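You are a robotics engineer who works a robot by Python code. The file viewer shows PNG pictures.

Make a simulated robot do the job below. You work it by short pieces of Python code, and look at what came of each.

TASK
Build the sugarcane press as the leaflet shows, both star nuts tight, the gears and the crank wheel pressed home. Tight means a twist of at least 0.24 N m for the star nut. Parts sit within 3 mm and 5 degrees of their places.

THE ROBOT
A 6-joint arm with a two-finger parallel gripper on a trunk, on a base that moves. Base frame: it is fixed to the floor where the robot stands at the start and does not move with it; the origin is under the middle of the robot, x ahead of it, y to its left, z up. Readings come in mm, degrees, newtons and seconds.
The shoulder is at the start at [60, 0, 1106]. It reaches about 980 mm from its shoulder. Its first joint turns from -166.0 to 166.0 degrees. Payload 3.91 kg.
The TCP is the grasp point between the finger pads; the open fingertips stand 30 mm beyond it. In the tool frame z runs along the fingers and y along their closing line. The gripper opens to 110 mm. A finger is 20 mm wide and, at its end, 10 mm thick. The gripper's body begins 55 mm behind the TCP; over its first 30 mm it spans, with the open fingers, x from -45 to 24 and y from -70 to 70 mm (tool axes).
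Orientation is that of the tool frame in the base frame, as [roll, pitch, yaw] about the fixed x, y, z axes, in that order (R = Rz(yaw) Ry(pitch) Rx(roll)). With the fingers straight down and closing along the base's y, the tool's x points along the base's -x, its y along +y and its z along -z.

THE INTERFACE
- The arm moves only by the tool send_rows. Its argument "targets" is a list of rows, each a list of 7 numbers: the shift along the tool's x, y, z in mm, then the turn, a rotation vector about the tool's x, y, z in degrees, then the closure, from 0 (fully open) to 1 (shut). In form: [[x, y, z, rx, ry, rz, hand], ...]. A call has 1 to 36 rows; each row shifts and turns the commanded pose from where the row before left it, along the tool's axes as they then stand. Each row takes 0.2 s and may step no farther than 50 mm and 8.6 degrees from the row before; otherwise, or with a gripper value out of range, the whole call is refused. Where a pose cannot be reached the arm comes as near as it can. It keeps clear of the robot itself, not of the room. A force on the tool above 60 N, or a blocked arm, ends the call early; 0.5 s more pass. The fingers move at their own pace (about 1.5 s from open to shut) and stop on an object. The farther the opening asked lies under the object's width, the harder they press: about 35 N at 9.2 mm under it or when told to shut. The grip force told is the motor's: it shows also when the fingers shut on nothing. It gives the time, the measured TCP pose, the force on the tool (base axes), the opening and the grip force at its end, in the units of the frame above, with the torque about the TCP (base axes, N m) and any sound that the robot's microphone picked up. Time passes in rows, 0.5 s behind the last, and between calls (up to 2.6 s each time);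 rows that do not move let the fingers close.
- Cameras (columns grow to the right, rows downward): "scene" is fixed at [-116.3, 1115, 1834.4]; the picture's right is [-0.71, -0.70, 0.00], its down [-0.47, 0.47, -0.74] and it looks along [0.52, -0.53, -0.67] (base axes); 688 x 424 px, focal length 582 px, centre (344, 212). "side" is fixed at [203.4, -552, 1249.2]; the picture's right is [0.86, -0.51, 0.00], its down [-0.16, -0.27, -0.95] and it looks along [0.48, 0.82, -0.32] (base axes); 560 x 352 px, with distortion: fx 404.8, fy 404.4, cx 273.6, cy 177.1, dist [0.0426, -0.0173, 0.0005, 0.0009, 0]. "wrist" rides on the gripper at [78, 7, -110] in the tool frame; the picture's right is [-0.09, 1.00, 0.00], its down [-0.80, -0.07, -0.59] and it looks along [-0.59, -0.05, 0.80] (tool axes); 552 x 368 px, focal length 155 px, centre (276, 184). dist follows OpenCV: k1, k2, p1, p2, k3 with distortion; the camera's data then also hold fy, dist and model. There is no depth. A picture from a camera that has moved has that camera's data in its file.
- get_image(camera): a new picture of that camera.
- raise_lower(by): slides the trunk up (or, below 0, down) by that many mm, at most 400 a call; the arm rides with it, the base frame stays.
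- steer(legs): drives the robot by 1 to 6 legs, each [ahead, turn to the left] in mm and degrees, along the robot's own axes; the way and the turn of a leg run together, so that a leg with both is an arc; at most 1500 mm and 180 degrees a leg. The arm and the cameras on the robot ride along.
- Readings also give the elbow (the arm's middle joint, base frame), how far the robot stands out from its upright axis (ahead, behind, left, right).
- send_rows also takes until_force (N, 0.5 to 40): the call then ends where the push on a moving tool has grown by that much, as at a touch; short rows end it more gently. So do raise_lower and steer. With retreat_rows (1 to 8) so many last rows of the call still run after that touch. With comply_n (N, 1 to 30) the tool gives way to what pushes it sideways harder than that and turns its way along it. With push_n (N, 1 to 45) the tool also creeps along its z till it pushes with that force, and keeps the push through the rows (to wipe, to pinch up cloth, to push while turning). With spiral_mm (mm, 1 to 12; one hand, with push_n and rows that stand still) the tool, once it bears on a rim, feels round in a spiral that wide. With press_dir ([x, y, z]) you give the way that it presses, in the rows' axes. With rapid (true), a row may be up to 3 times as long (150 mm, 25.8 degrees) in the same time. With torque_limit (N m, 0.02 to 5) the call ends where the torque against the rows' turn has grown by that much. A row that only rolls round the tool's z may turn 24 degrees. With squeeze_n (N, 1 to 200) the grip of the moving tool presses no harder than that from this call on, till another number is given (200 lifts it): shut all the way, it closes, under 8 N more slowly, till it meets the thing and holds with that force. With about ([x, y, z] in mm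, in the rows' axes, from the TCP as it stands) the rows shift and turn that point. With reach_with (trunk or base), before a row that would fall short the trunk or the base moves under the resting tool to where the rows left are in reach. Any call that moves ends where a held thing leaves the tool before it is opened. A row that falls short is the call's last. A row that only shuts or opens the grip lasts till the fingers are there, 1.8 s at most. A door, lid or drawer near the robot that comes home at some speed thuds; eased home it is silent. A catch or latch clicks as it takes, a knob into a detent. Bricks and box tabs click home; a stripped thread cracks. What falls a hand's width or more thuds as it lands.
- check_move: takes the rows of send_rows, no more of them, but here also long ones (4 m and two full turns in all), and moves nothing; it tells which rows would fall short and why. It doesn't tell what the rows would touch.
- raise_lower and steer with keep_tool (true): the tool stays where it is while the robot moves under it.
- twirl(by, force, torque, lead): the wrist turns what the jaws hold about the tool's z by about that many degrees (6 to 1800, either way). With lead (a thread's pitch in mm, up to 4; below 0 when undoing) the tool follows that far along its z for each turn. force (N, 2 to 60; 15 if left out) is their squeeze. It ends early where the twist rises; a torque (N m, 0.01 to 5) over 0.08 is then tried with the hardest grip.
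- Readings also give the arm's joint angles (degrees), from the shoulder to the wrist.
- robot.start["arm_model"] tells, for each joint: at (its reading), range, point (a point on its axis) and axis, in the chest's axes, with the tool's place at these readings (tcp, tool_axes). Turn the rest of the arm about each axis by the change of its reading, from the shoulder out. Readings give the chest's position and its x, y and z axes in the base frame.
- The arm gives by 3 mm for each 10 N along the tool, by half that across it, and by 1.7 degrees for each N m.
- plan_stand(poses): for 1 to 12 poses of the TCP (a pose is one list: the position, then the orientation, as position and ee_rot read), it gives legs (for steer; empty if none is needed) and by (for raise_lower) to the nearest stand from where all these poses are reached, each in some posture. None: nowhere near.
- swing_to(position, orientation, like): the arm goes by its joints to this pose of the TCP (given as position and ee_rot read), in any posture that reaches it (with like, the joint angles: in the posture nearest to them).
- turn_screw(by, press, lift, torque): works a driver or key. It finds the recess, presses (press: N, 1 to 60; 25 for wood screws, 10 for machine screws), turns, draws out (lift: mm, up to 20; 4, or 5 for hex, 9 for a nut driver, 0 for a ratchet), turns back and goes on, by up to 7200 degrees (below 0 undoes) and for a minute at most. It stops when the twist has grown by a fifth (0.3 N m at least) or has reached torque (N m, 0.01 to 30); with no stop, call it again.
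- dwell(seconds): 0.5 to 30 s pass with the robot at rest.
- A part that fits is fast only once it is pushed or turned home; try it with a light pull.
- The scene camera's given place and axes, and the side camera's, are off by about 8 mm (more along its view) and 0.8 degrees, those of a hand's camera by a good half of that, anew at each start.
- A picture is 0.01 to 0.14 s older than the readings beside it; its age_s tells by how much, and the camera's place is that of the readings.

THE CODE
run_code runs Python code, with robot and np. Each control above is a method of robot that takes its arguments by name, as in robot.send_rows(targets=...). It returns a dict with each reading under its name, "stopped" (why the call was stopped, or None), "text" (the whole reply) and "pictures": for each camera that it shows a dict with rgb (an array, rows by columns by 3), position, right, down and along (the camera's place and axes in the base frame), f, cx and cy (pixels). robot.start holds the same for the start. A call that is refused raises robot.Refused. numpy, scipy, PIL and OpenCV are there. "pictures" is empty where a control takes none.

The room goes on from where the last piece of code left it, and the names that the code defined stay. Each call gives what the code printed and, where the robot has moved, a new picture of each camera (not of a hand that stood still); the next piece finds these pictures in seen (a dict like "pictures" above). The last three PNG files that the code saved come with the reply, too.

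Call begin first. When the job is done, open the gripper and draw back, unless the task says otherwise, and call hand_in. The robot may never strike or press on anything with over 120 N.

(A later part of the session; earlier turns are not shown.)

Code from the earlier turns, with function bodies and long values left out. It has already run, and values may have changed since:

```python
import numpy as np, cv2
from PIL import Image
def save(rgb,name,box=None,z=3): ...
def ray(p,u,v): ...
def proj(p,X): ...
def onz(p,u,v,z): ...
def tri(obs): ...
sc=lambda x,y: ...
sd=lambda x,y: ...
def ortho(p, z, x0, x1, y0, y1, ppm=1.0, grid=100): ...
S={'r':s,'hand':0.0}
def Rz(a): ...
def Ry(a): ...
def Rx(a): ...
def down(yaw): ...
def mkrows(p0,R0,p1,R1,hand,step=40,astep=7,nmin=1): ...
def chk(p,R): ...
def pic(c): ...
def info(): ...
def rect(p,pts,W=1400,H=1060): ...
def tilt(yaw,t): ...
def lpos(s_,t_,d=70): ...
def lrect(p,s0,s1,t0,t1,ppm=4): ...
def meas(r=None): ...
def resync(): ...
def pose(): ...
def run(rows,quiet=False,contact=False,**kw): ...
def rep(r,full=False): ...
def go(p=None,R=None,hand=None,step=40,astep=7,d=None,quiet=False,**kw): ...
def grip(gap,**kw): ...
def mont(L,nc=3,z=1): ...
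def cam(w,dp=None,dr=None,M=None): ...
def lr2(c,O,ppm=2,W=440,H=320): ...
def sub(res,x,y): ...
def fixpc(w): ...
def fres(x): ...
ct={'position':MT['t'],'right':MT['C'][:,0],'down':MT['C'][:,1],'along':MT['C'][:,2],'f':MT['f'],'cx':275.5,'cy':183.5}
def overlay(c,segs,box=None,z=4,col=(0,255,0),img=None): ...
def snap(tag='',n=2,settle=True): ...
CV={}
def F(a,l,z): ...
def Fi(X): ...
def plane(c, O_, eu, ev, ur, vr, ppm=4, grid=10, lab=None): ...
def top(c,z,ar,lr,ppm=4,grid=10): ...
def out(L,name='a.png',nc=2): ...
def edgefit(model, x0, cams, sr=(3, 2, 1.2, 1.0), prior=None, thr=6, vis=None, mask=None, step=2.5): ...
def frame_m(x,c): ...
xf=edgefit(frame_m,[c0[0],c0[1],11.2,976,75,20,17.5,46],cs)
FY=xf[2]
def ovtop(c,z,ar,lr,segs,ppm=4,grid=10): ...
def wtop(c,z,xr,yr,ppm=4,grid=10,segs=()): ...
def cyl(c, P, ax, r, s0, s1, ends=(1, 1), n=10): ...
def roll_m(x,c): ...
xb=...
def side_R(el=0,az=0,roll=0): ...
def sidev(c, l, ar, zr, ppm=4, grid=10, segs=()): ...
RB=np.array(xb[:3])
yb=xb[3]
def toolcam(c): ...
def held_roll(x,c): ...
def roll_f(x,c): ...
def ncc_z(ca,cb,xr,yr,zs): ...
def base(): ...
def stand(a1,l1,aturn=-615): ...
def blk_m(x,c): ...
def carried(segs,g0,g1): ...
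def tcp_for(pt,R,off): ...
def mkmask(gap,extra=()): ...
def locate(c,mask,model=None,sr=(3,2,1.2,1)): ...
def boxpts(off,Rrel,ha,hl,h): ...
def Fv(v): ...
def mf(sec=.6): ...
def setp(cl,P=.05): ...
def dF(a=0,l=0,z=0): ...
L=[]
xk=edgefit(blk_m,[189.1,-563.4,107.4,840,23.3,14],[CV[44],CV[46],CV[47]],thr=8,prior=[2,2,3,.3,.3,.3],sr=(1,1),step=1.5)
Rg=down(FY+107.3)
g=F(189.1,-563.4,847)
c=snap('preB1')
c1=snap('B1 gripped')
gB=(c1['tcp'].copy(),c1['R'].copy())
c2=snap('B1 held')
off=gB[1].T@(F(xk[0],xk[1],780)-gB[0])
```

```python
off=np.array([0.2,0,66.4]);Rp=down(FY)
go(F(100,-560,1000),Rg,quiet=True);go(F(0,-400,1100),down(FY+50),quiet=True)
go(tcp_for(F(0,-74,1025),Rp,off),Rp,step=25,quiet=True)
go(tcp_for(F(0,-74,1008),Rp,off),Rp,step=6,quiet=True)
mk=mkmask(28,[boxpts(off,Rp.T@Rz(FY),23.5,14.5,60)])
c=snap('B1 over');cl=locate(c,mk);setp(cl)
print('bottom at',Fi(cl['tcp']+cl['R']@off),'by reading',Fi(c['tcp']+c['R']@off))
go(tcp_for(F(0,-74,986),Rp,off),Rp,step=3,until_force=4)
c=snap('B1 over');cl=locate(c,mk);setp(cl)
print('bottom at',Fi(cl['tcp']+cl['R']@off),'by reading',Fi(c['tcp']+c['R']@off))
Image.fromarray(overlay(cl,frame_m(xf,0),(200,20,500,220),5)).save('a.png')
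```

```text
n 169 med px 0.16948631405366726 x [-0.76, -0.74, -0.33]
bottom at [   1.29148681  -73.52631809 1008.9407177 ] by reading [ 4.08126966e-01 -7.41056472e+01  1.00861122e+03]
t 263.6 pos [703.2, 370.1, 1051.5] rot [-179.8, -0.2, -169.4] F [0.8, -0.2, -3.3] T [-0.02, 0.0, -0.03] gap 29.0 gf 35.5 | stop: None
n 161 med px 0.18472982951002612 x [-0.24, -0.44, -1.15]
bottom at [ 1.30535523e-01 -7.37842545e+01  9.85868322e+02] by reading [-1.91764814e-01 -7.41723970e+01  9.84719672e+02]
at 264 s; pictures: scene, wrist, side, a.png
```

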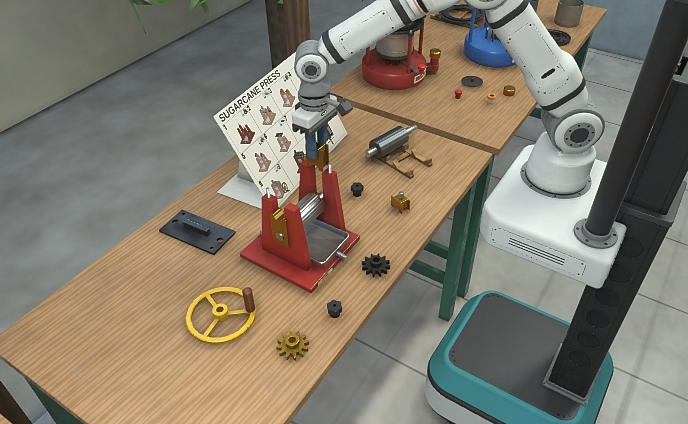

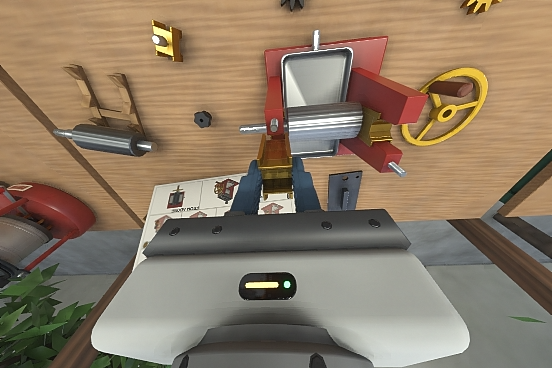

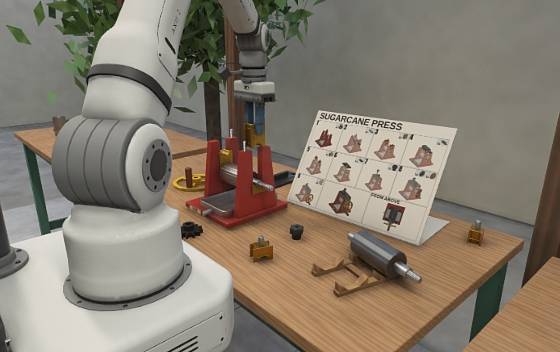

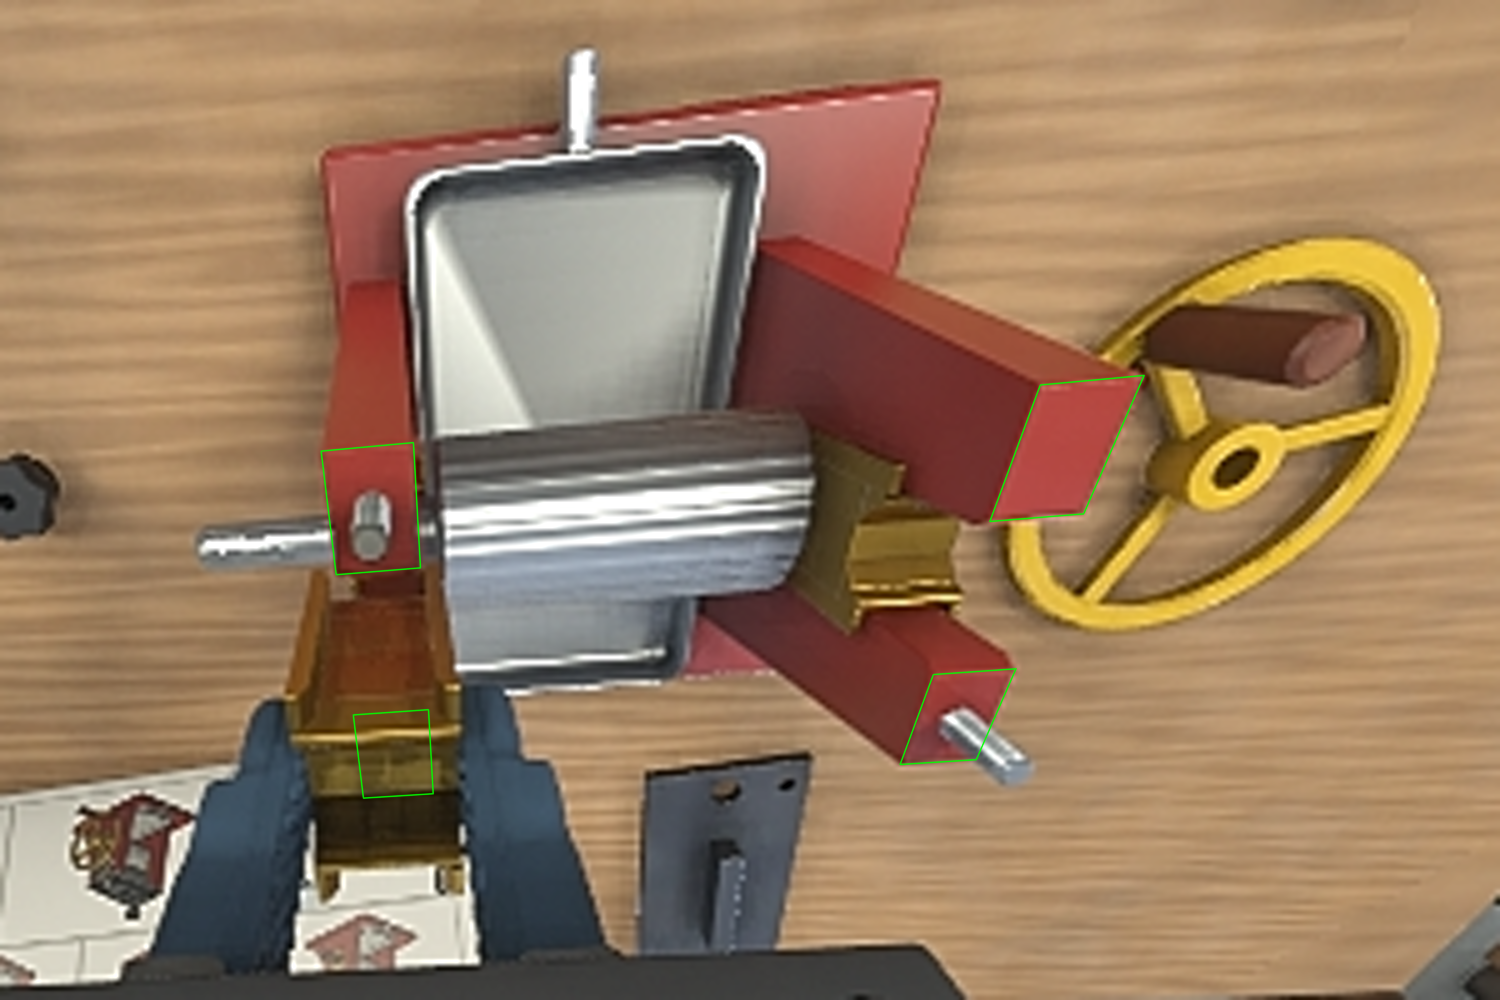

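```python
def bot(): return Fi(S['p']+S['R']@off).round(1)
r=go(d=dF(0,0,-16),step=1.5,until_force=5);print(mf(),bot())
if not r['stopped']:
    r=go(d=dF(0,0,-40),step=3,until_force=6);print(mf(),bot())
if not r['stopped']:
    r=go(d=dF(0,0,-38),step=3,until_force=6);print(mf(),bot())
if not r['stopped']:
    r=go(d=dF(0,0,-15),step=1,until_force=7);print(mf(),bot())
```

```text
t 266.7 pos [702.6, 370.5, 1035.3] rot [-179.8, -0.3, -169.4] F [-1.9, -1.2, -3.9] T [-0.02, 0.09, 0.02] gap 29.0 gf 35.4 | stop: None
[-1.18613674 -0.29202677 -3.1       ] [ -0.  -74.  969.7]
t 270.5 pos [704.1, 370.2, 994.9] rot [-179.8, -0.2, -169.4] F [0.1, -0.5, -2.5] T [-0.02, 0.04, 0.04] gap 29.0 gf 34.6 | stop: None
[-1.08567348 -0.83054987 -3.32      ] [ 2.000e-01 -7.420e+01  9.295e+02]
t 274.1 pos [702.8, 370.7, 958.0] rot [-179.8, -0.2, -169.4] F [-1.3, -0.9, -2.7] T [0.03, 0.0, 0.03] gap 29.0 gf 35.0 | stop: None
[-1.31216213 -0.47151939 -3.67      ] [ 2.000e-01 -7.420e+01  8.915e+02]
t 277.7 pos [702.4, 370.3, 951.1] rot [-179.9, -0.1, -169.4] F [-0.8, -1.1, -1.4] T [0.04, -0.01, 0.02] gap 29.0 gf 35.0 | stop: stopped in row 12: the force on the tool changed by as much as was asked; the commanded pose now lies on the row's line, as far along as the tool got
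[-0.97887772 -0.69828248 -1.56      ] [-4.000e-01 -7.450e+01  8.847e+02]
at 278 s; pictures: scene, wrist, side
```

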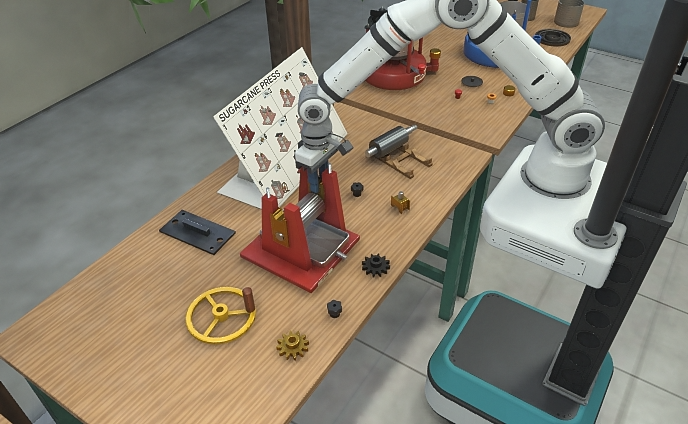

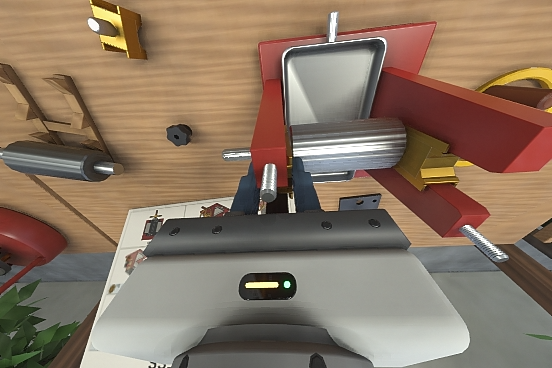

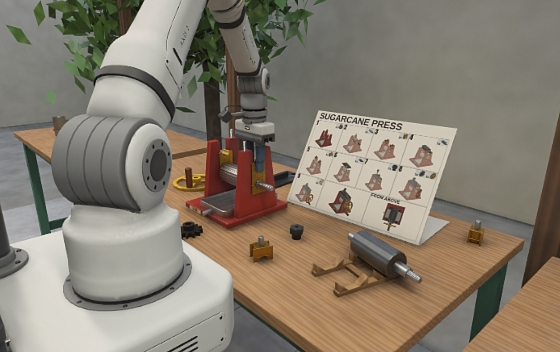

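```python
grip(44)
go(d=[0,0,40],step=8,until_force=6)
go(F(0,-74,1070),None,quiet=True)
gB_=RB+Rz(yb)@[0,-1.6,14]
go(F(0,-300,1070),down(60),hand=1-80/110,quiet=True)
go(gB_+[0,0,100],down(90+yb),quiet=True)
go(gB_+[0,0,50],down(90+yb),quiet=True)
c=snap('gB')
xb2=edgefit(roll_m,xb,[c],thr=12,prior=[2,2,.3,1,.01,.01,.01,.01,.01,.01,.01],mask=mkmask(80))
Image.fromarray(overlay(c,roll_m(xb,c),(130,0,430,240),4)).save('a.png')
```

```text
t 279.0 pos [702.6, 370.4, 950.9] rot [-179.9, -0.1, -169.4] F [0.5, -1.2, 0.3] T [-0.01, 0.04, 0.0] gap 43.9 gf 0.2 | stop: None
   > mean force: [-0.59, -0.13, -0.5]
t 281.1 pos [702.6, 370.2, 990.4] rot [-179.9, -0.1, -169.4] F [0.0, 0.3, -0.2] T [-0.02, -0.01, 0.01] gap 43.9 gf 0.0 | stop: None
n 168 med px 0.15697766668330843 x [793.79, -2.2, 818.65, -3.71, 27.91, 56.07, 10.9, 89.79, 90.19, 7.9, 116.0]
at 287 s; pictures: scene, wrist, side, a.png
```

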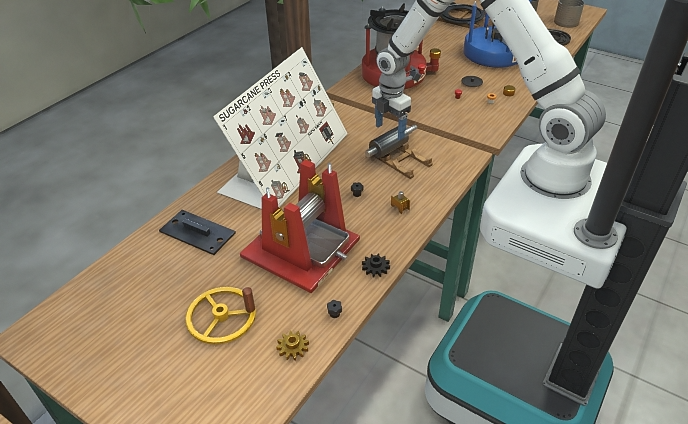

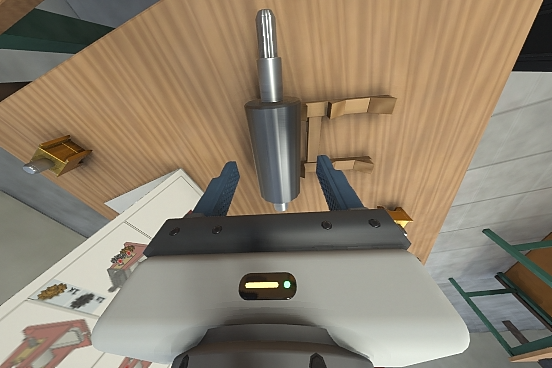

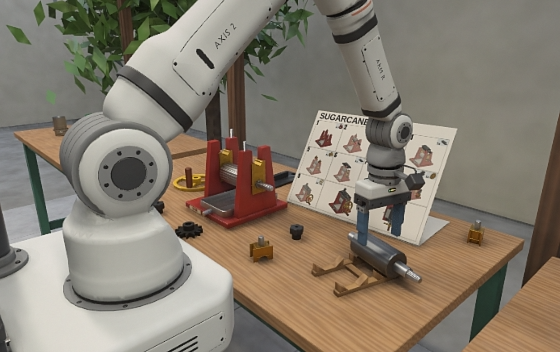

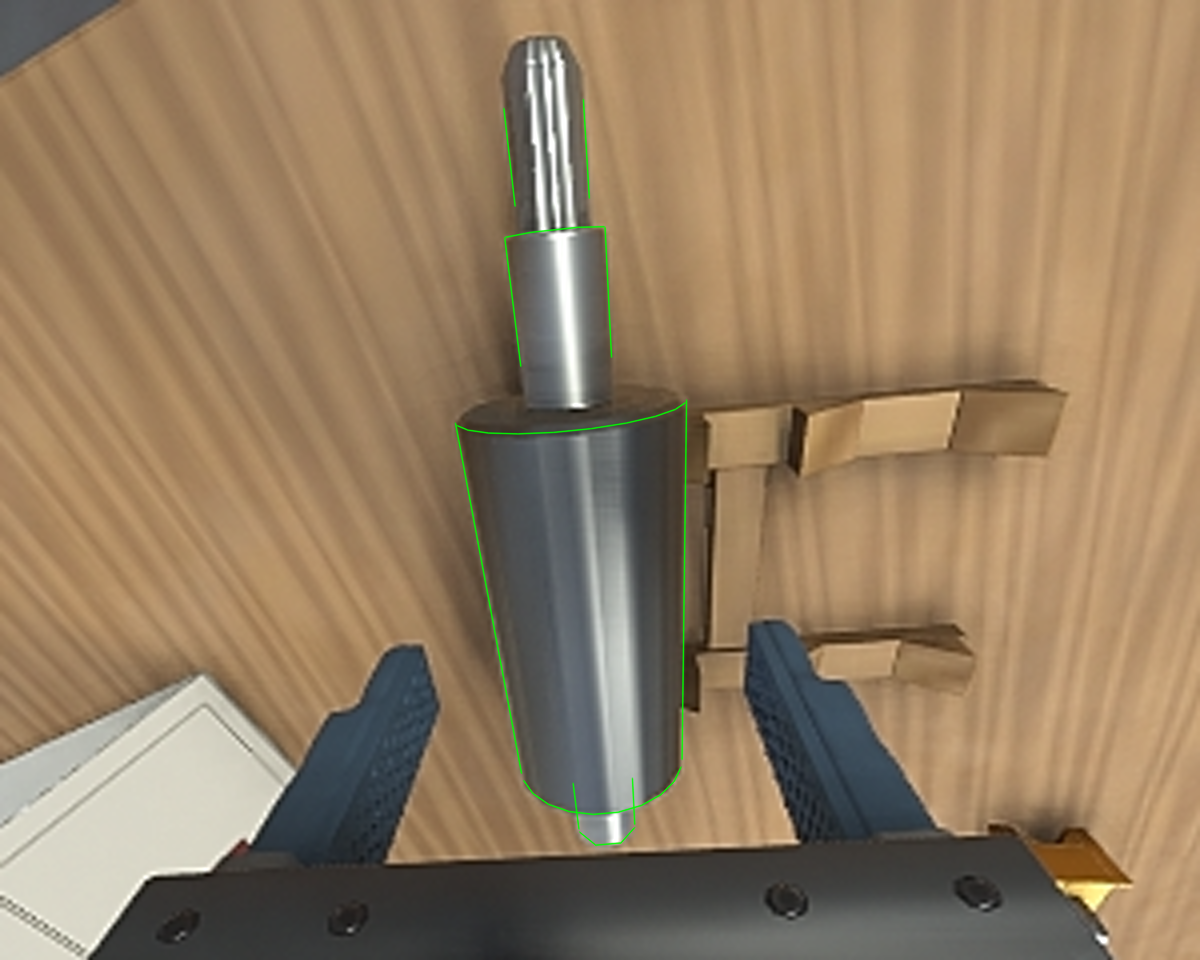

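```python
go(gB_,down(90+yb),step=8,until_force=8)
grip(0)
go(d=[0,0,20],step=5);print(mf())
go([760,0,1070],None,step=20,quiet=True)
go(F(0,-1.6,1070),down(FY+90),step=20,astep=3,quiet=True)
go(F(0,-1.6,1015),down(FY+90),step=8)
c=snap('B over')
xh=edgefit(held_roll,[-1.6,0,14.5,0,0],[toolcam(c)],thr=12,prior=[2,1,.7,.5,1],mask=mkmask(58))
rp=np.array([(x,y,z) for x in(-60,58) for y in(-30,30) for z in(-15,44)]);rq=np.array([(x,y,z) for x in(58,116) for y in(-12,12) for z in(3,26)])
mk=mkmask(58,[rp,rq]);cl=locate(c,mk);setp(cl)
print('centre',Fi(cl['tcp']+cl['R']@xh[:3]))
Image.fromarray(overlay(cl,frame_m(xf,0)+[np.array(sg)@cl['R'].T+cl['tcp'] for sg in held_roll(xh,ct)],(130,0,430,240),4)).save('a.png')
```

```text
t 289.5 pos [794.9, -4.8, 832.1] rot [-179.9, -0.3, -93.8] F [0.2, 0.1, -0.3] T [-0.03, -0.03, -0.03] gap 79.8 gf 0.0 | stop: None
t 290.6 pos [794.4, -5.2, 832.0] rot [180.0, -0.3, -93.8] F [-0.4, -0.5, 0.7] T [0.0, 0.06, -0.02] gap 57.5 gf 34.7 | stop: None
   > mean force: [-0.25, 0.0, 0.43]
t 291.9 pos [794.7, -4.2, 852.6] rot [180.0, -0.3, -93.8] F [0.0, 0.9, -14.9] T [-0.05, -0.01, -0.01] gap 57.5 gf 35.0 | stop: None
[  0.03575138   0.18660611 -14.43      ]
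t 303.1 pos [689.2, 442.0, 1014.9] rot [-179.9, 0.1, -79.1] F [-0.4, 0.0, -14.5] T [-0.03, 0.03, -0.02] gap 57.5 gf 34.9 | stop: None
n 79 med px 0.21096716029548143 x [-1.98, -0.08, 16.59, 1.93, -0.02]
n 91 med px 0.20061628367435136 x [-0.1, -0.5, 0.66]
centre [4.81254807e-01 7.92943101e-01 9.97667342e+02]
at 304 s; pictures: scene, wrist, side, a.png
```

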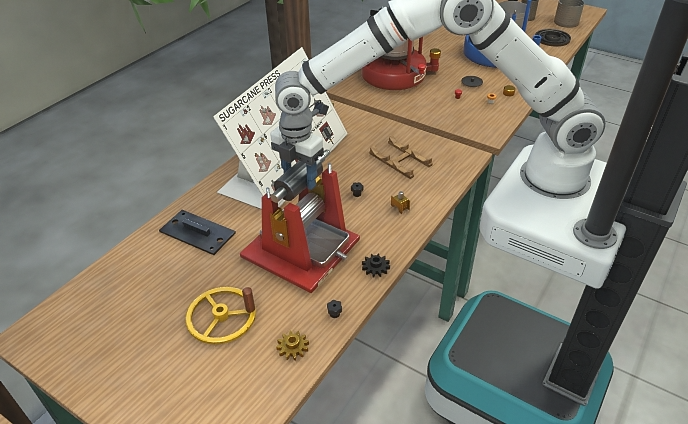

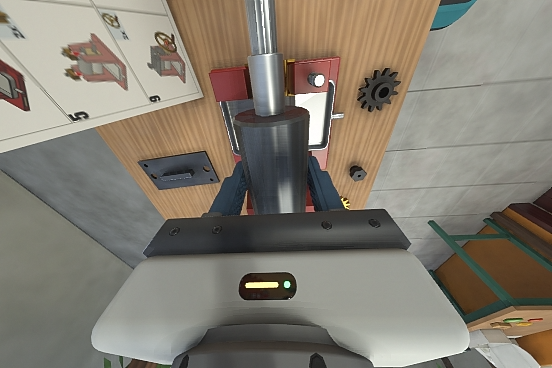

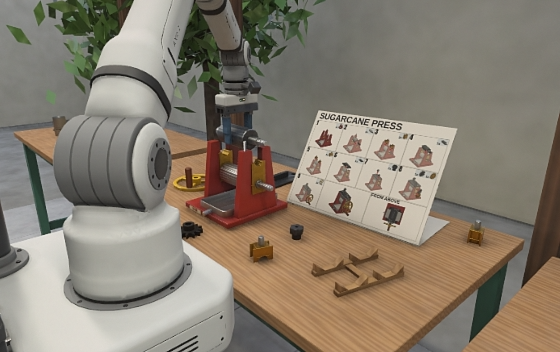

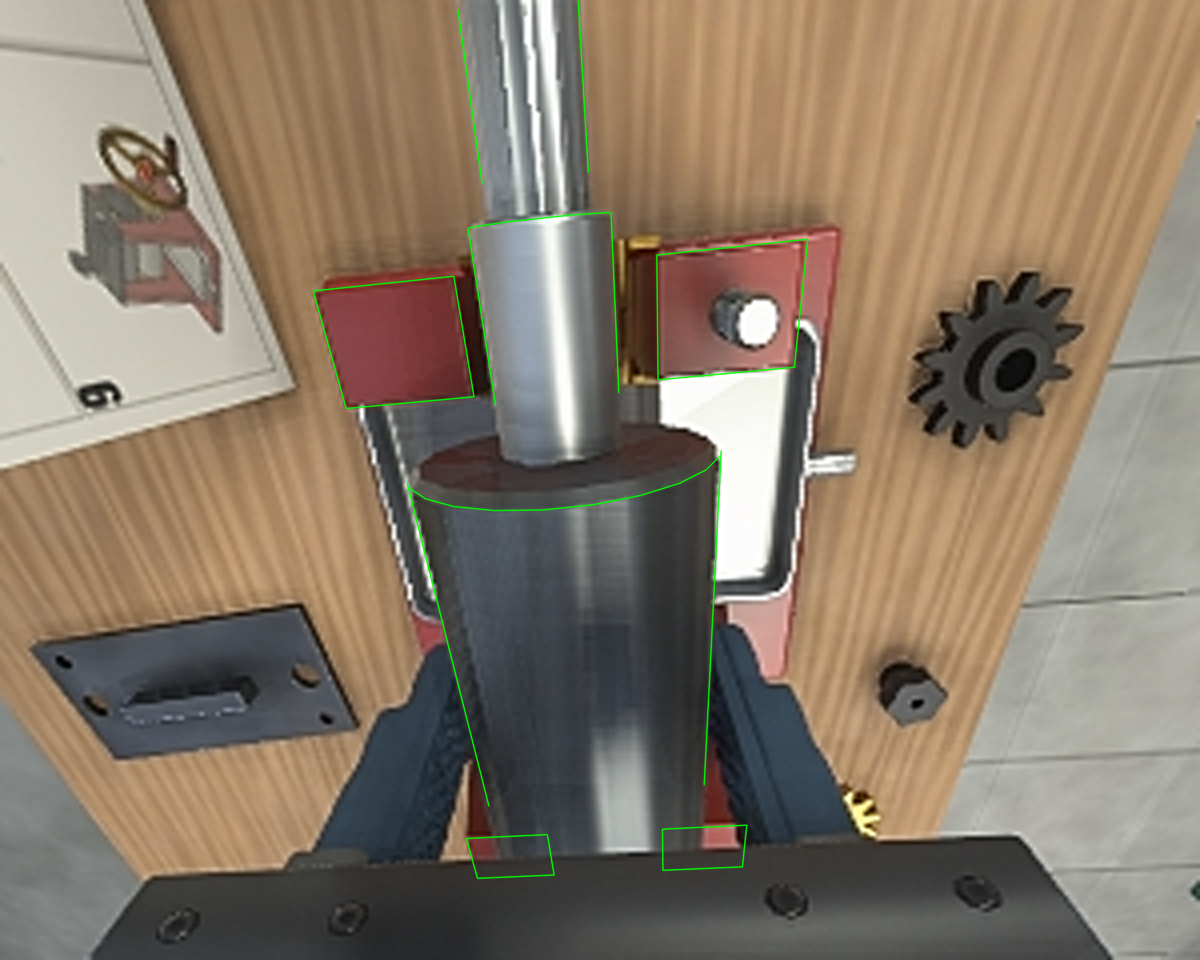

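```python
off=np.array([-1.8,0,14.5])
r=go(d=dF(-.2,-.7,-20),step=4,until_force=5);print(mf(),bot())
if not r['stopped']:
    r=go(d=dF(0,0,-28),step=2,until_force=6);print(mf(),bot())
if not r['stopped']:
    r=go(d=dF(0,0,-14),step=1,until_force=9);print(mf(),bot())
c=snap('B set')
Image.fromarray(overlay(c,roll_m([*F(0,0,945),FY,*xb[4:]],c),(180,0,380,160),6)).save('a.png')
```

```text
t 305.2 pos [688.1, 440.7, 994.2] rot [-179.9, 0.1, -79.1] F [-0.1, 0.0, -14.8] T [-0.02, 0.03, 0.0] gap 57.5 gf 35.0 | stop: None
[  0.46013605  -0.14924751 -14.48      ] [ 0.000e+00 -2.000e-01  9.798e+02]
t 309.0 pos [688.0, 440.6, 967.5] rot [-179.9, 0.1, -79.1] F [-0.3, -0.7, -14.6] T [-0.02, 0.0, 0.01] gap 57.5 gf 34.8 | stop: None
[ -0.22483619   0.1550764  -14.24      ] [-1.00e-01 -3.00e-01  9.52e+02]
t 312.9 pos [688.4, 441.2, 958.7] rot [-179.9, -0.1, -79.1] F [0.2, 0.5, -11.6] T [-0.16, -0.04, 0.04] gap 57.5 gf 34.5 | stop: stopped in row 14: the force on the tool changed by as much as was asked; the commanded pose now lies on the row's line, as far along as the tool got
[  0.02111128   0.05704659 -12.25      ] [-5.000e-01 -4.000e-01  9.442e+02]
at 314 s; pictures: scene, wrist, side, a.png
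```

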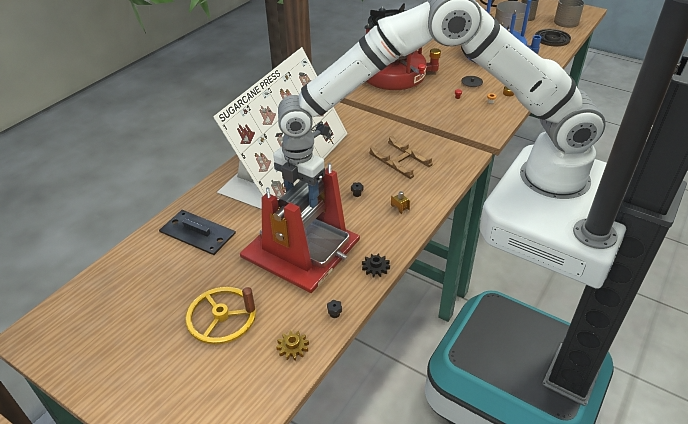

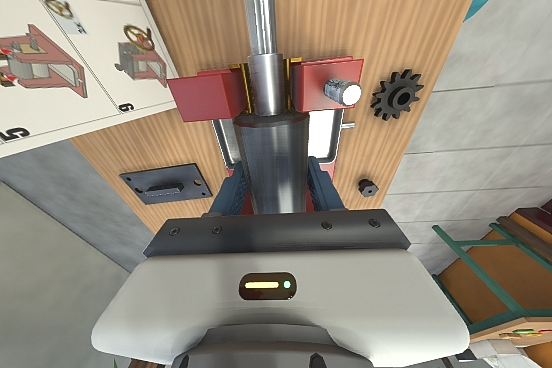

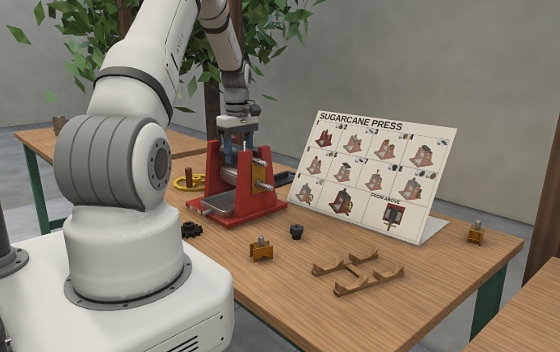

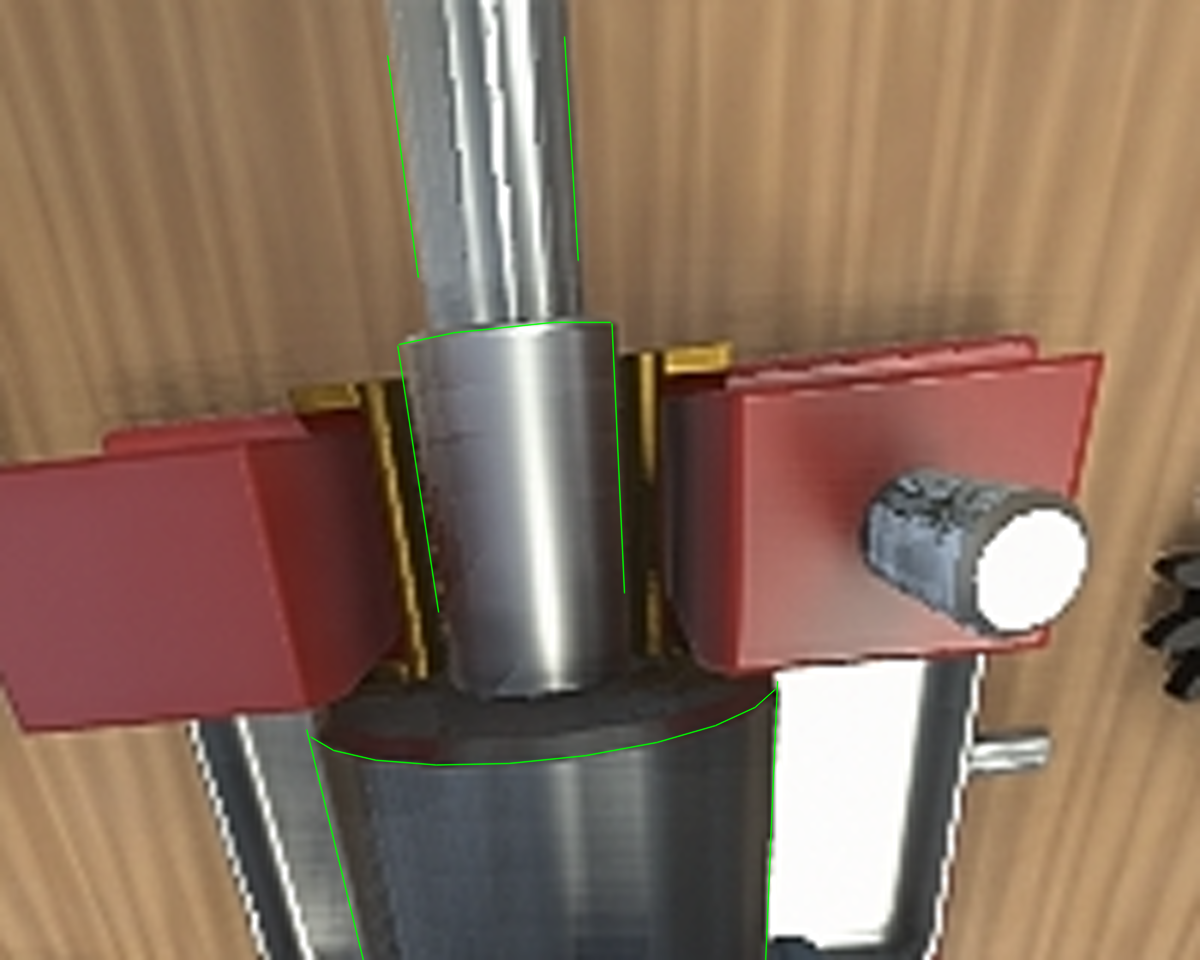

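```python
go(d=[0,0,-2],step=1,contact=True,quiet=True);print(mf())
grip(78)
go(d=[0,0,40],step=8,until_force=6)
go(F(0,0,1070),down(FY+90),quiet=True)
cB1=snap('B in')
def rollB_f(x,c): return roll_m([*F(*x[:3]),FY+x[3],*xb[4:]],c)
xr=edgefit(rollB_f,[0,0,944.5,0],[cB1],thr=12,prior=[2,2,1,1],mask=mkmask(78))
go(F(-100,-260,1060),down(FY+45),quiet=True)
L=[]
for a,l,z,R in [(-133,-240,895,down(FY+90)),(-110,-260,895,down(FY)),(-125,-280,890,down(FY-50))]:
    r=go(F(a,l,z),R,hand=1-60/110,quiet=True)
    if r['stopped']: break
    L.append(snap('C1'))
print([c['i'] for c in L]);info()
out([top(c,814,(-175,-95),(-300,-220),6) for c in L]+[top(c,834,(-175,-95),(-300,-220),6) for c in L],'b.png',3)
```

```text
[-1.12909015 -0.31313805 -8.15      ]
t 317.6 pos [689.2, 441.5, 958.7] rot [-180.0, 0.1, -79.0] F [-0.4, 0.4, 0.1] T [0.01, 0.0, -0.01] gap 78.1 gf 0.0 | stop: None
   > mean force: [-0.04, -0.02, -1.56]
t 319.6 pos [688.1, 440.1, 995.4] rot [-180.0, 0.0, -79.3] F [0.2, -0.1, -0.7] T [0.0, 0.0, -0.01] gap 78.1 gf 0.1 | stop: None
n 197 med px 0.2001781291449286 x [0.92, -0.37, 944.83, 0.02]
[57, 58, 59]
{'joint angles': [-16.9, 29.0, 0.0, 134.0, -0.4, 16.9, 67.4], 'elbow': [490.1, 77.5, 1439.3], 'trunk travel left (down, up)': [-531.0, 79.0], 'robot x, y, heading': [233.5, -40.2, 10.9], 'chest position': [230.9, -39.1, 1106.6], 'stands out': [474.0, 260.0, 263.0, 263.0]}
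at 331 s; pictures: scene, wrist, side, b.png
```

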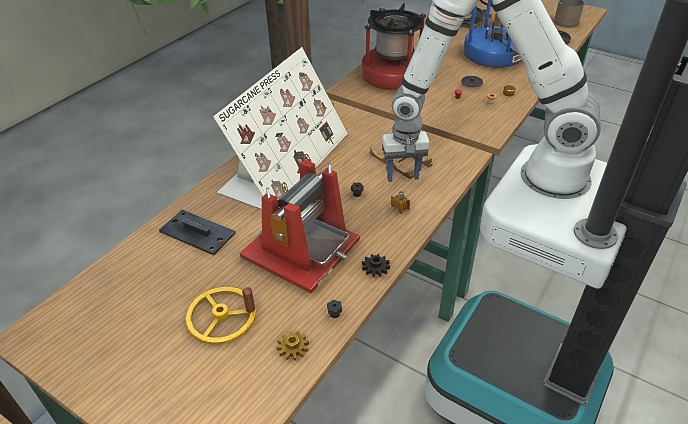

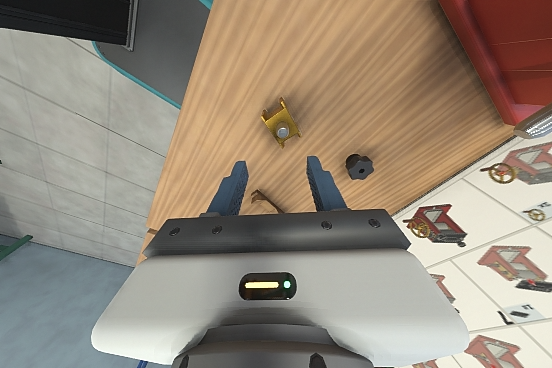

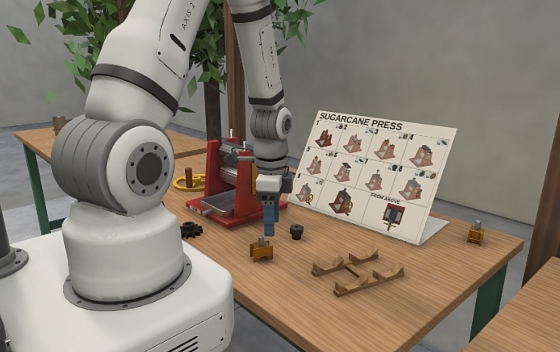

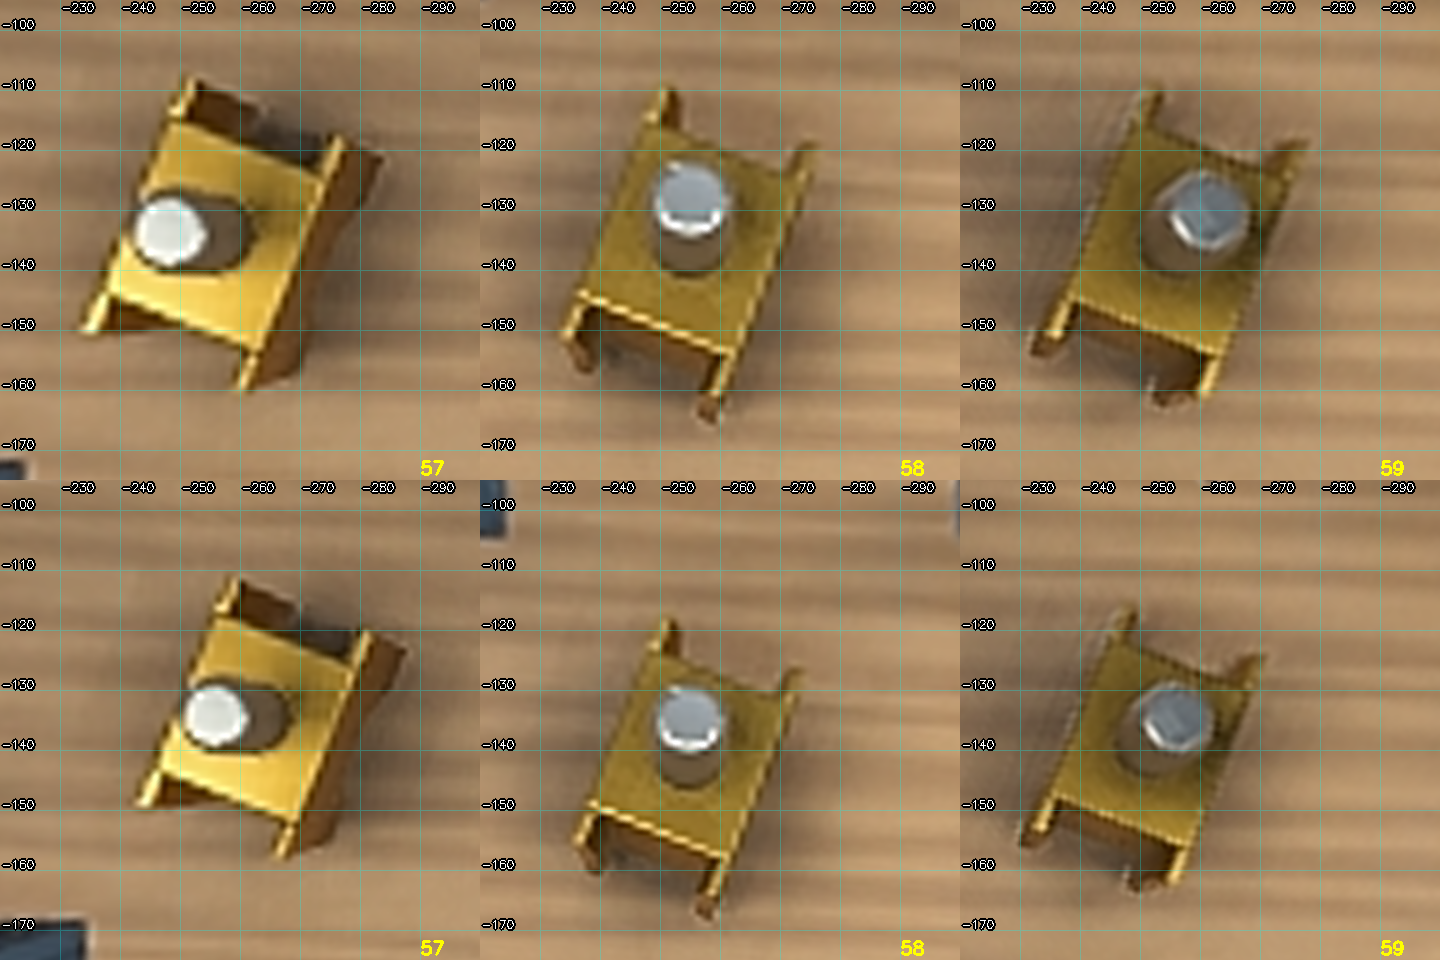

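```python
def circ(P,ax,r,n=12):
    ax=np.array(ax,float);e1=np.cross(ax,[1,.1,.2]);e1/=np.linalg.norm(e1);e2=np.cross(ax,e1)
    return [np.array(P)+r*(np.cos(t)*e1+np.sin(t)*e2) for t in np.linspace(0,2*np.pi,n+1)]
def cap_pts(G,cl,ha=23.2,hl=14,h=34):
    o=[]
    for sv in(1,-1):
        o.append([G(-ha,sv*hl,0),G(ha,sv*hl,0)])
    for su in(1,-1):
        o.append([G(su*15.6,-10,0),G(su*15.6,10,0)])
        for sv in(1,-1):
            o.append([G(su*ha,sv*hl,0),G(su*ha,sv*(hl-2.5),0)])
            vu,vv=su*cl[0]>ha+5,sv*cl[1]>hl+5
            if vu!=vv: o.append([G(su*ha,sv*hl,-2),G(su*ha,sv*hl,-h+6)])
    return o
def cap_m(x,c):
    a,l,yw,zt,ha,hl=x;G=lambda u,v,z:F(a,l,zt)+Rz(FY+yw)@np.array([u,v,z])
    return cap_pts(G,Rz(FY+yw).T@(c['position']-F(a,l,0)),ha,hl)
xc=edgefit(cap_m,[-134.7,-255.2,-21,814,23.2,14],L,thr=8,prior=[2,2,3,1,.3,.3],sr=(1.5,1,1),step=1.5,mask=mkmask(60))
ims=[ovtop(c,814,(-175,-95),(-295,-215),cap_m(xc,c),6,0) for c in L]
Rg=down(FY+xc[2]);g=F(xc[0],xc[1],xc[3]+32)
go(g+[0,0,25],Rg,hand=1-36/110,quiet=True)
c=snap('preC1')
xc2=edgefit(cap_m,xc,[c],thr=8,prior=[2,2,2,.3,.1,.1],sr=(1.5,1),step=1.5,mask=mkmask(36))
out(ims,'a.png',3)
Image.fromarray(overlay(c,cap_m(xc,c),(215,90,335,220),7)).save('b.png')
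print(Fi(c['tcp']))
```

```text
n 297 med px 0.20000081173982162 x [-134.31, -255.71, -21.93, 813.54, 23.1, 14.05]
n 112 med px 0.16306061502008692 x [-134.61, -254.69, -21.45, 813.67, 22.79, 14.38]
[-134.21239728 -255.52271416  869.36603174]
at 333 s; pictures: scene, wrist, side, a.png, b.png
```

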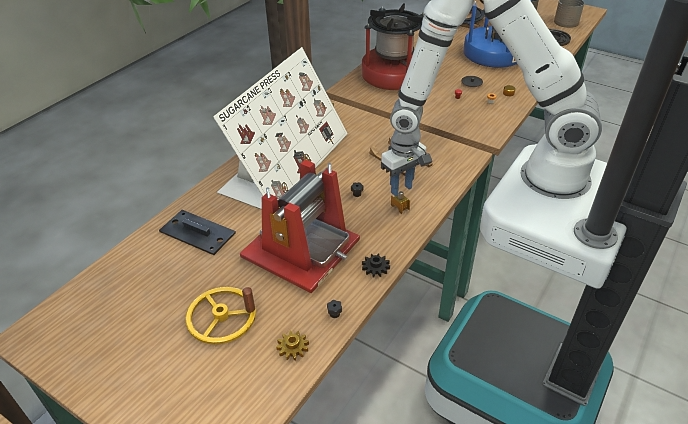

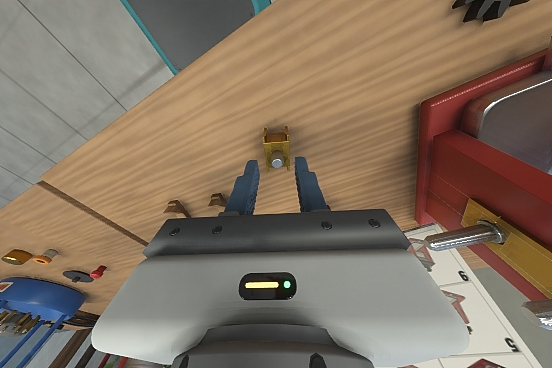

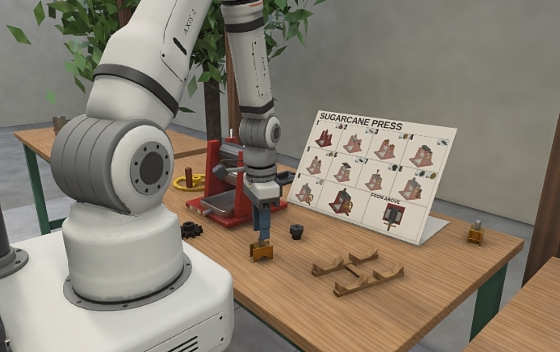

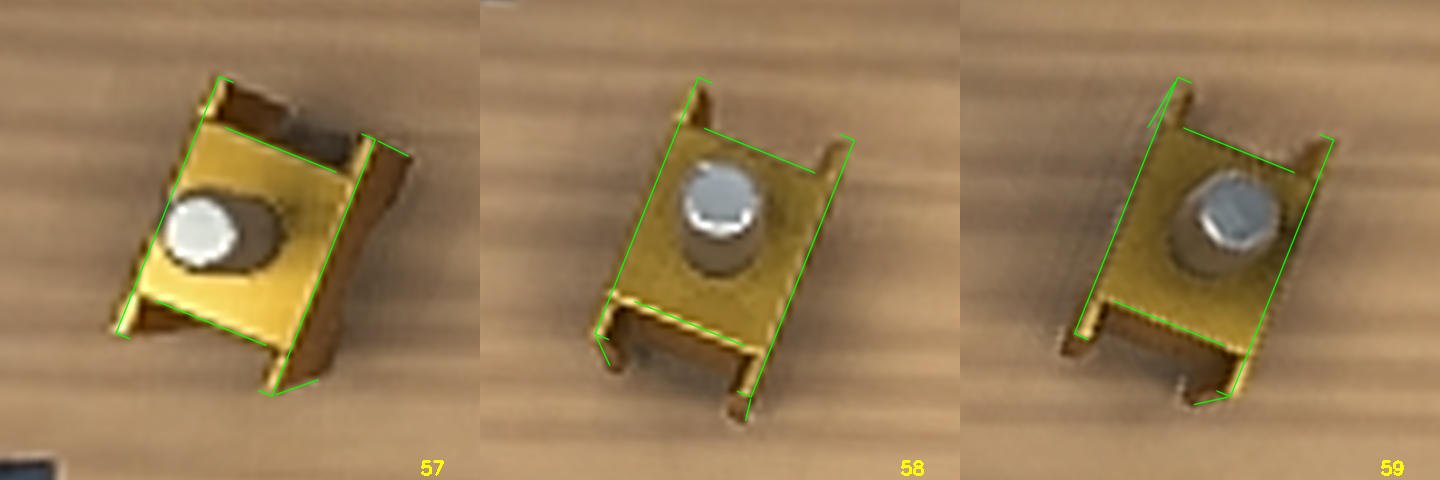

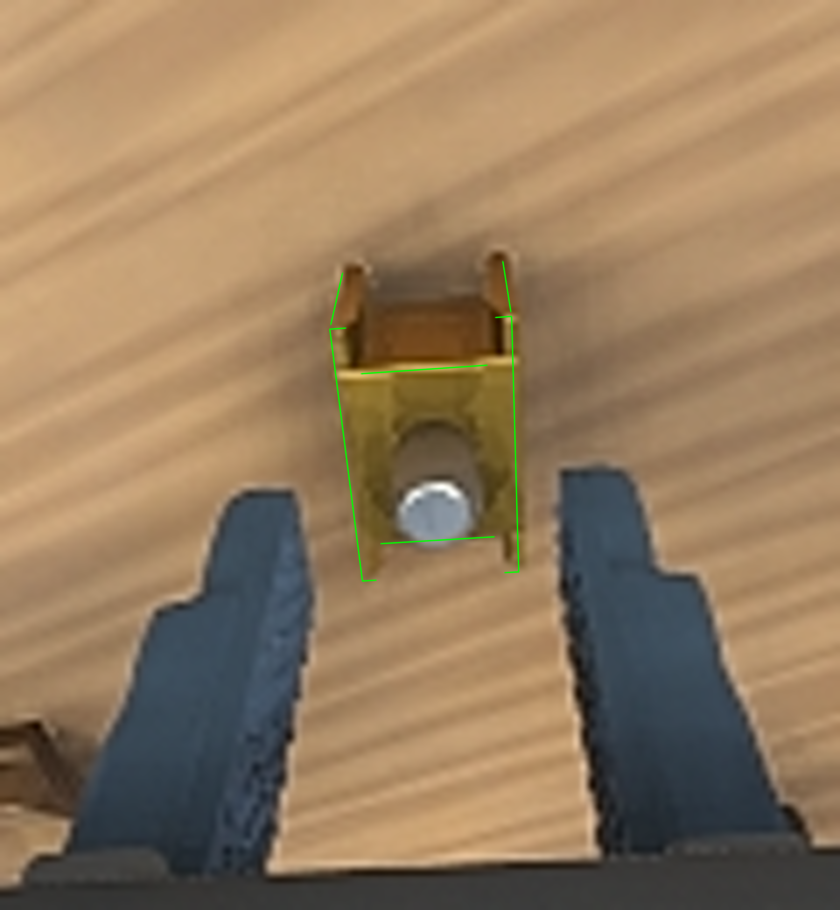

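```python
Rg=down(FY-21.6);g=F(-134.4,-255.0,846.3)
go(g,Rg,step=4,until_force=4)
grip(0)
c1=snap('C1 gripped')
go(d=[0,0,25],step=8);print(mf())
c2=snap('C1 held')
D=np.diag([-1.,1,-1])
def capheld(x,c,Rrel=D):
    Rr=Rrel@Rz(x[3])@Ry(x[4]);G=lambda u,v,z:np.array(x[:3])+Rr@np.array([u,v,z])
    o=cap_pts(G,Rr.T@(c['position']-x[:3]))
    o=[[G(-23.2,sv*14,0),G(-6,sv*14,0)] for sv in(1,-1)]+[sg for sg in o[2:] if (Rr.T@(sg[0]-np.array(x[:3])))[0]<0]
    o+=[[G(-23.2,sv*14,-2),G(-23.2,sv*14,-30)] for sv in(1,-1)]
    return o
xh=edgefit(capheld,[0,0,32.7,0,0],[toolcam(c2)],thr=8,prior=[1.5,.5,.7,1,.5],sr=(1.5,1,1),step=1,mask=np.full((368,552),255,np.uint8))
out([overlay(c1,cap_m(xc,c1),(235,110,315,200),9),overlay(toolcam(c2),capheld(xh,ct),(235,110,315,200),9)])
```

```text
t 334.7 pos [605.0, 168.9, 846.4] rot [-180.0, 0.2, 169.3] F [0.1, -1.0, -0.1] T [0.01, 0.01, -0.01] gap 36.3 gf 0.0 | stop: None
t 335.9 pos [603.7, 166.6, 846.3] rot [-180.0, 0.2, 169.3] F [-0.2, -0.1, 1.4] T [0.04, -0.03, -0.01] gap 13.4 gf 34.9 | stop: None
   > mean force: [-0.19, -0.15, 0.6]
t 337.6 pos [603.1, 166.6, 872.3] rot [-180.0, 0.2, 169.3] F [0.1, -0.4, -1.8] T [-0.03, 0.0, 0.03] gap 13.4 gf 35.0 | stop: None
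[ 0.0860976   0.02423228 -2.33      ]
n 161 med px 0.10099674910794026 x [0.58, 0.05, 29.47, 0.0, 0.16]
at 339 s; pictures: scene, wrist, side, a.png
```

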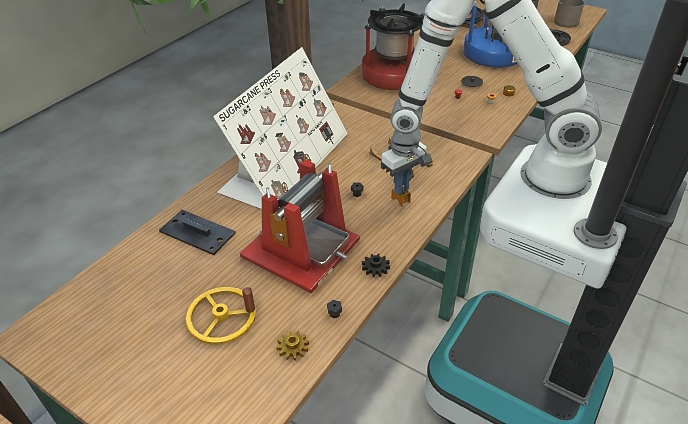

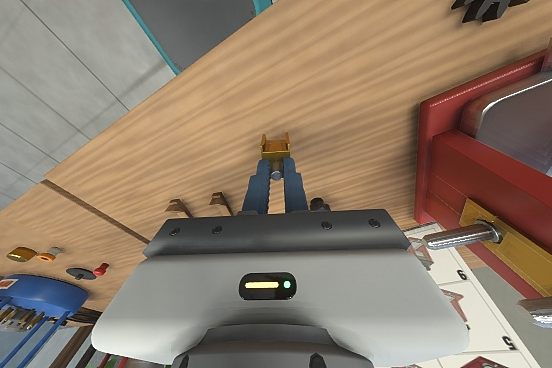

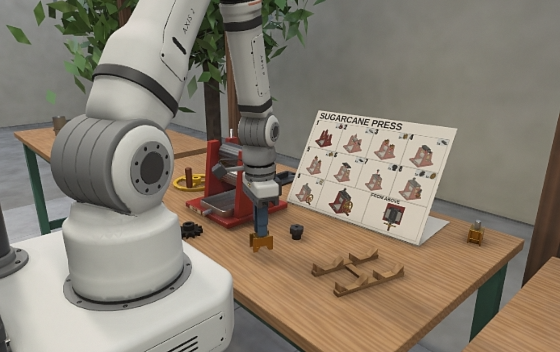

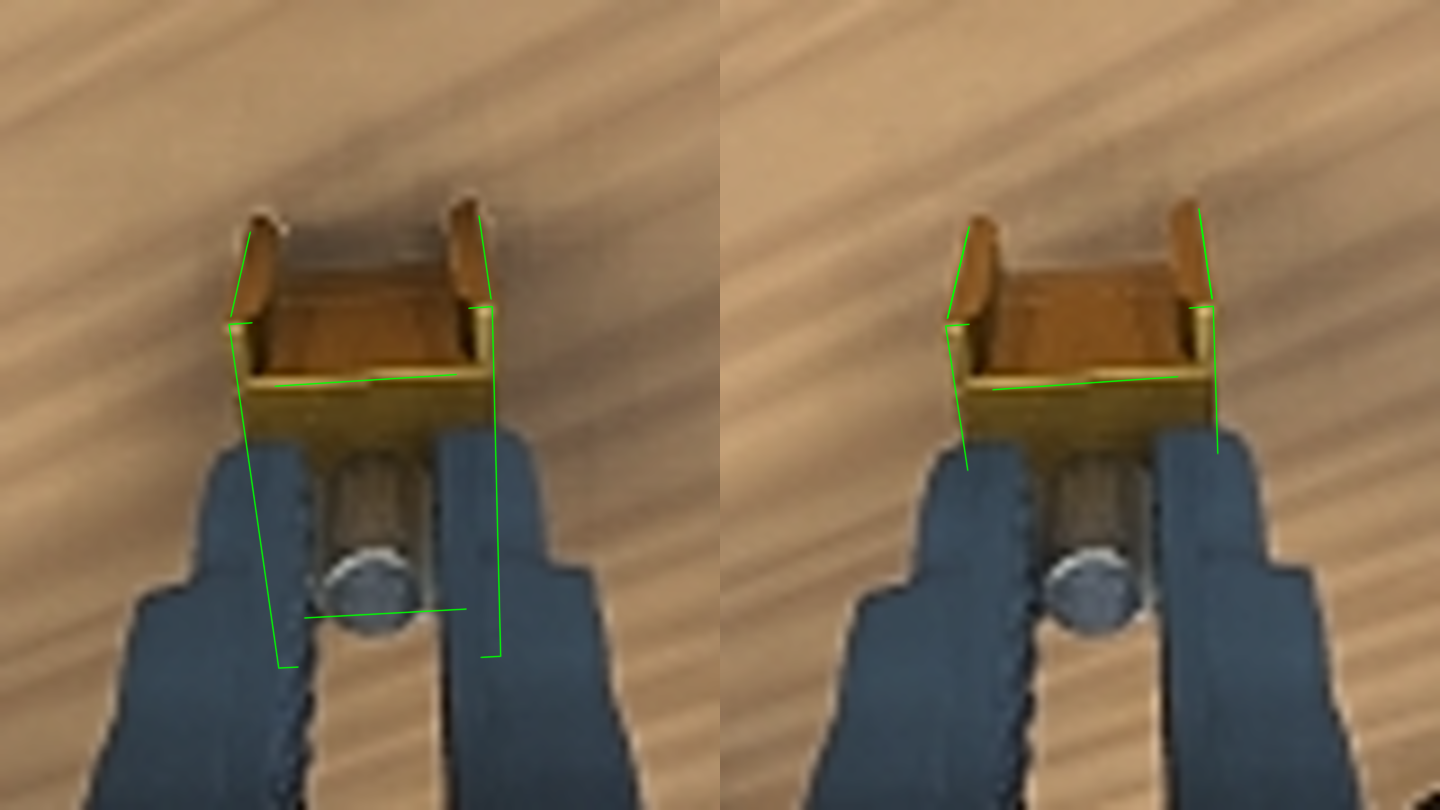

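```python
off=np.array([0.3,0,66.3]);Rp=down(FY)
go(F(-134,-255,1090),Rg,quiet=True)
go(tcp_for(F(0,74,1025),Rp,off),Rp,step=25,quiet=True)
go(tcp_for(F(0,74,1008),Rp,off),Rp,step=6,quiet=True)
mk=mkmask(14,[boxpts(off,Rp.T@Rz(FY),23.5,14.5,34)])
c=snap('C1 over');cl=locate(c,mk);setp(cl)
print('bottom at',Fi(cl['tcp']+cl['R']@off),'by reading',Fi(c['tcp']+c['R']@off))
go(tcp_for(F(0,74,985),Rp,off),Rp,step=3,until_force=4)
c=snap('C1 over');cl=locate(c,mk);setp(cl)
print('bottom at',Fi(cl['tcp']+cl['R']@off),'by reading',Fi(c['tcp']+c['R']@off))
Image.fromarray(overlay(cl,frame_m(xf,0),(80,20,380,220),5)).save('a.png')
```

```text
n 177 med px 0.10153638775794743 x [-0.31, -0.9, -0.38]
bottom at [-2.17923865e-01  7.52496664e+01  1.00830266e+03] by reading [-6.88756337e-01  7.44230993e+01  1.00792207e+03]
t 347.5 pos [676.1, 515.3, 1051.8] rot [-179.9, 0.0, -169.0] F [-0.1, -0.3, -2.3] T [0.03, -0.01, 0.02] gap 13.4 gf 34.9 | stop: None
n 161 med px 0.1122132078893167 x [0.19, -0.26, 0.0]
bottom at [3.58773316e-01 7.32218808e+01 9.85194436e+02] by reading [4.92966906e-01 7.29320180e+01 9.85194936e+02]
at 348 s; pictures: scene, wrist, side, a.png
```

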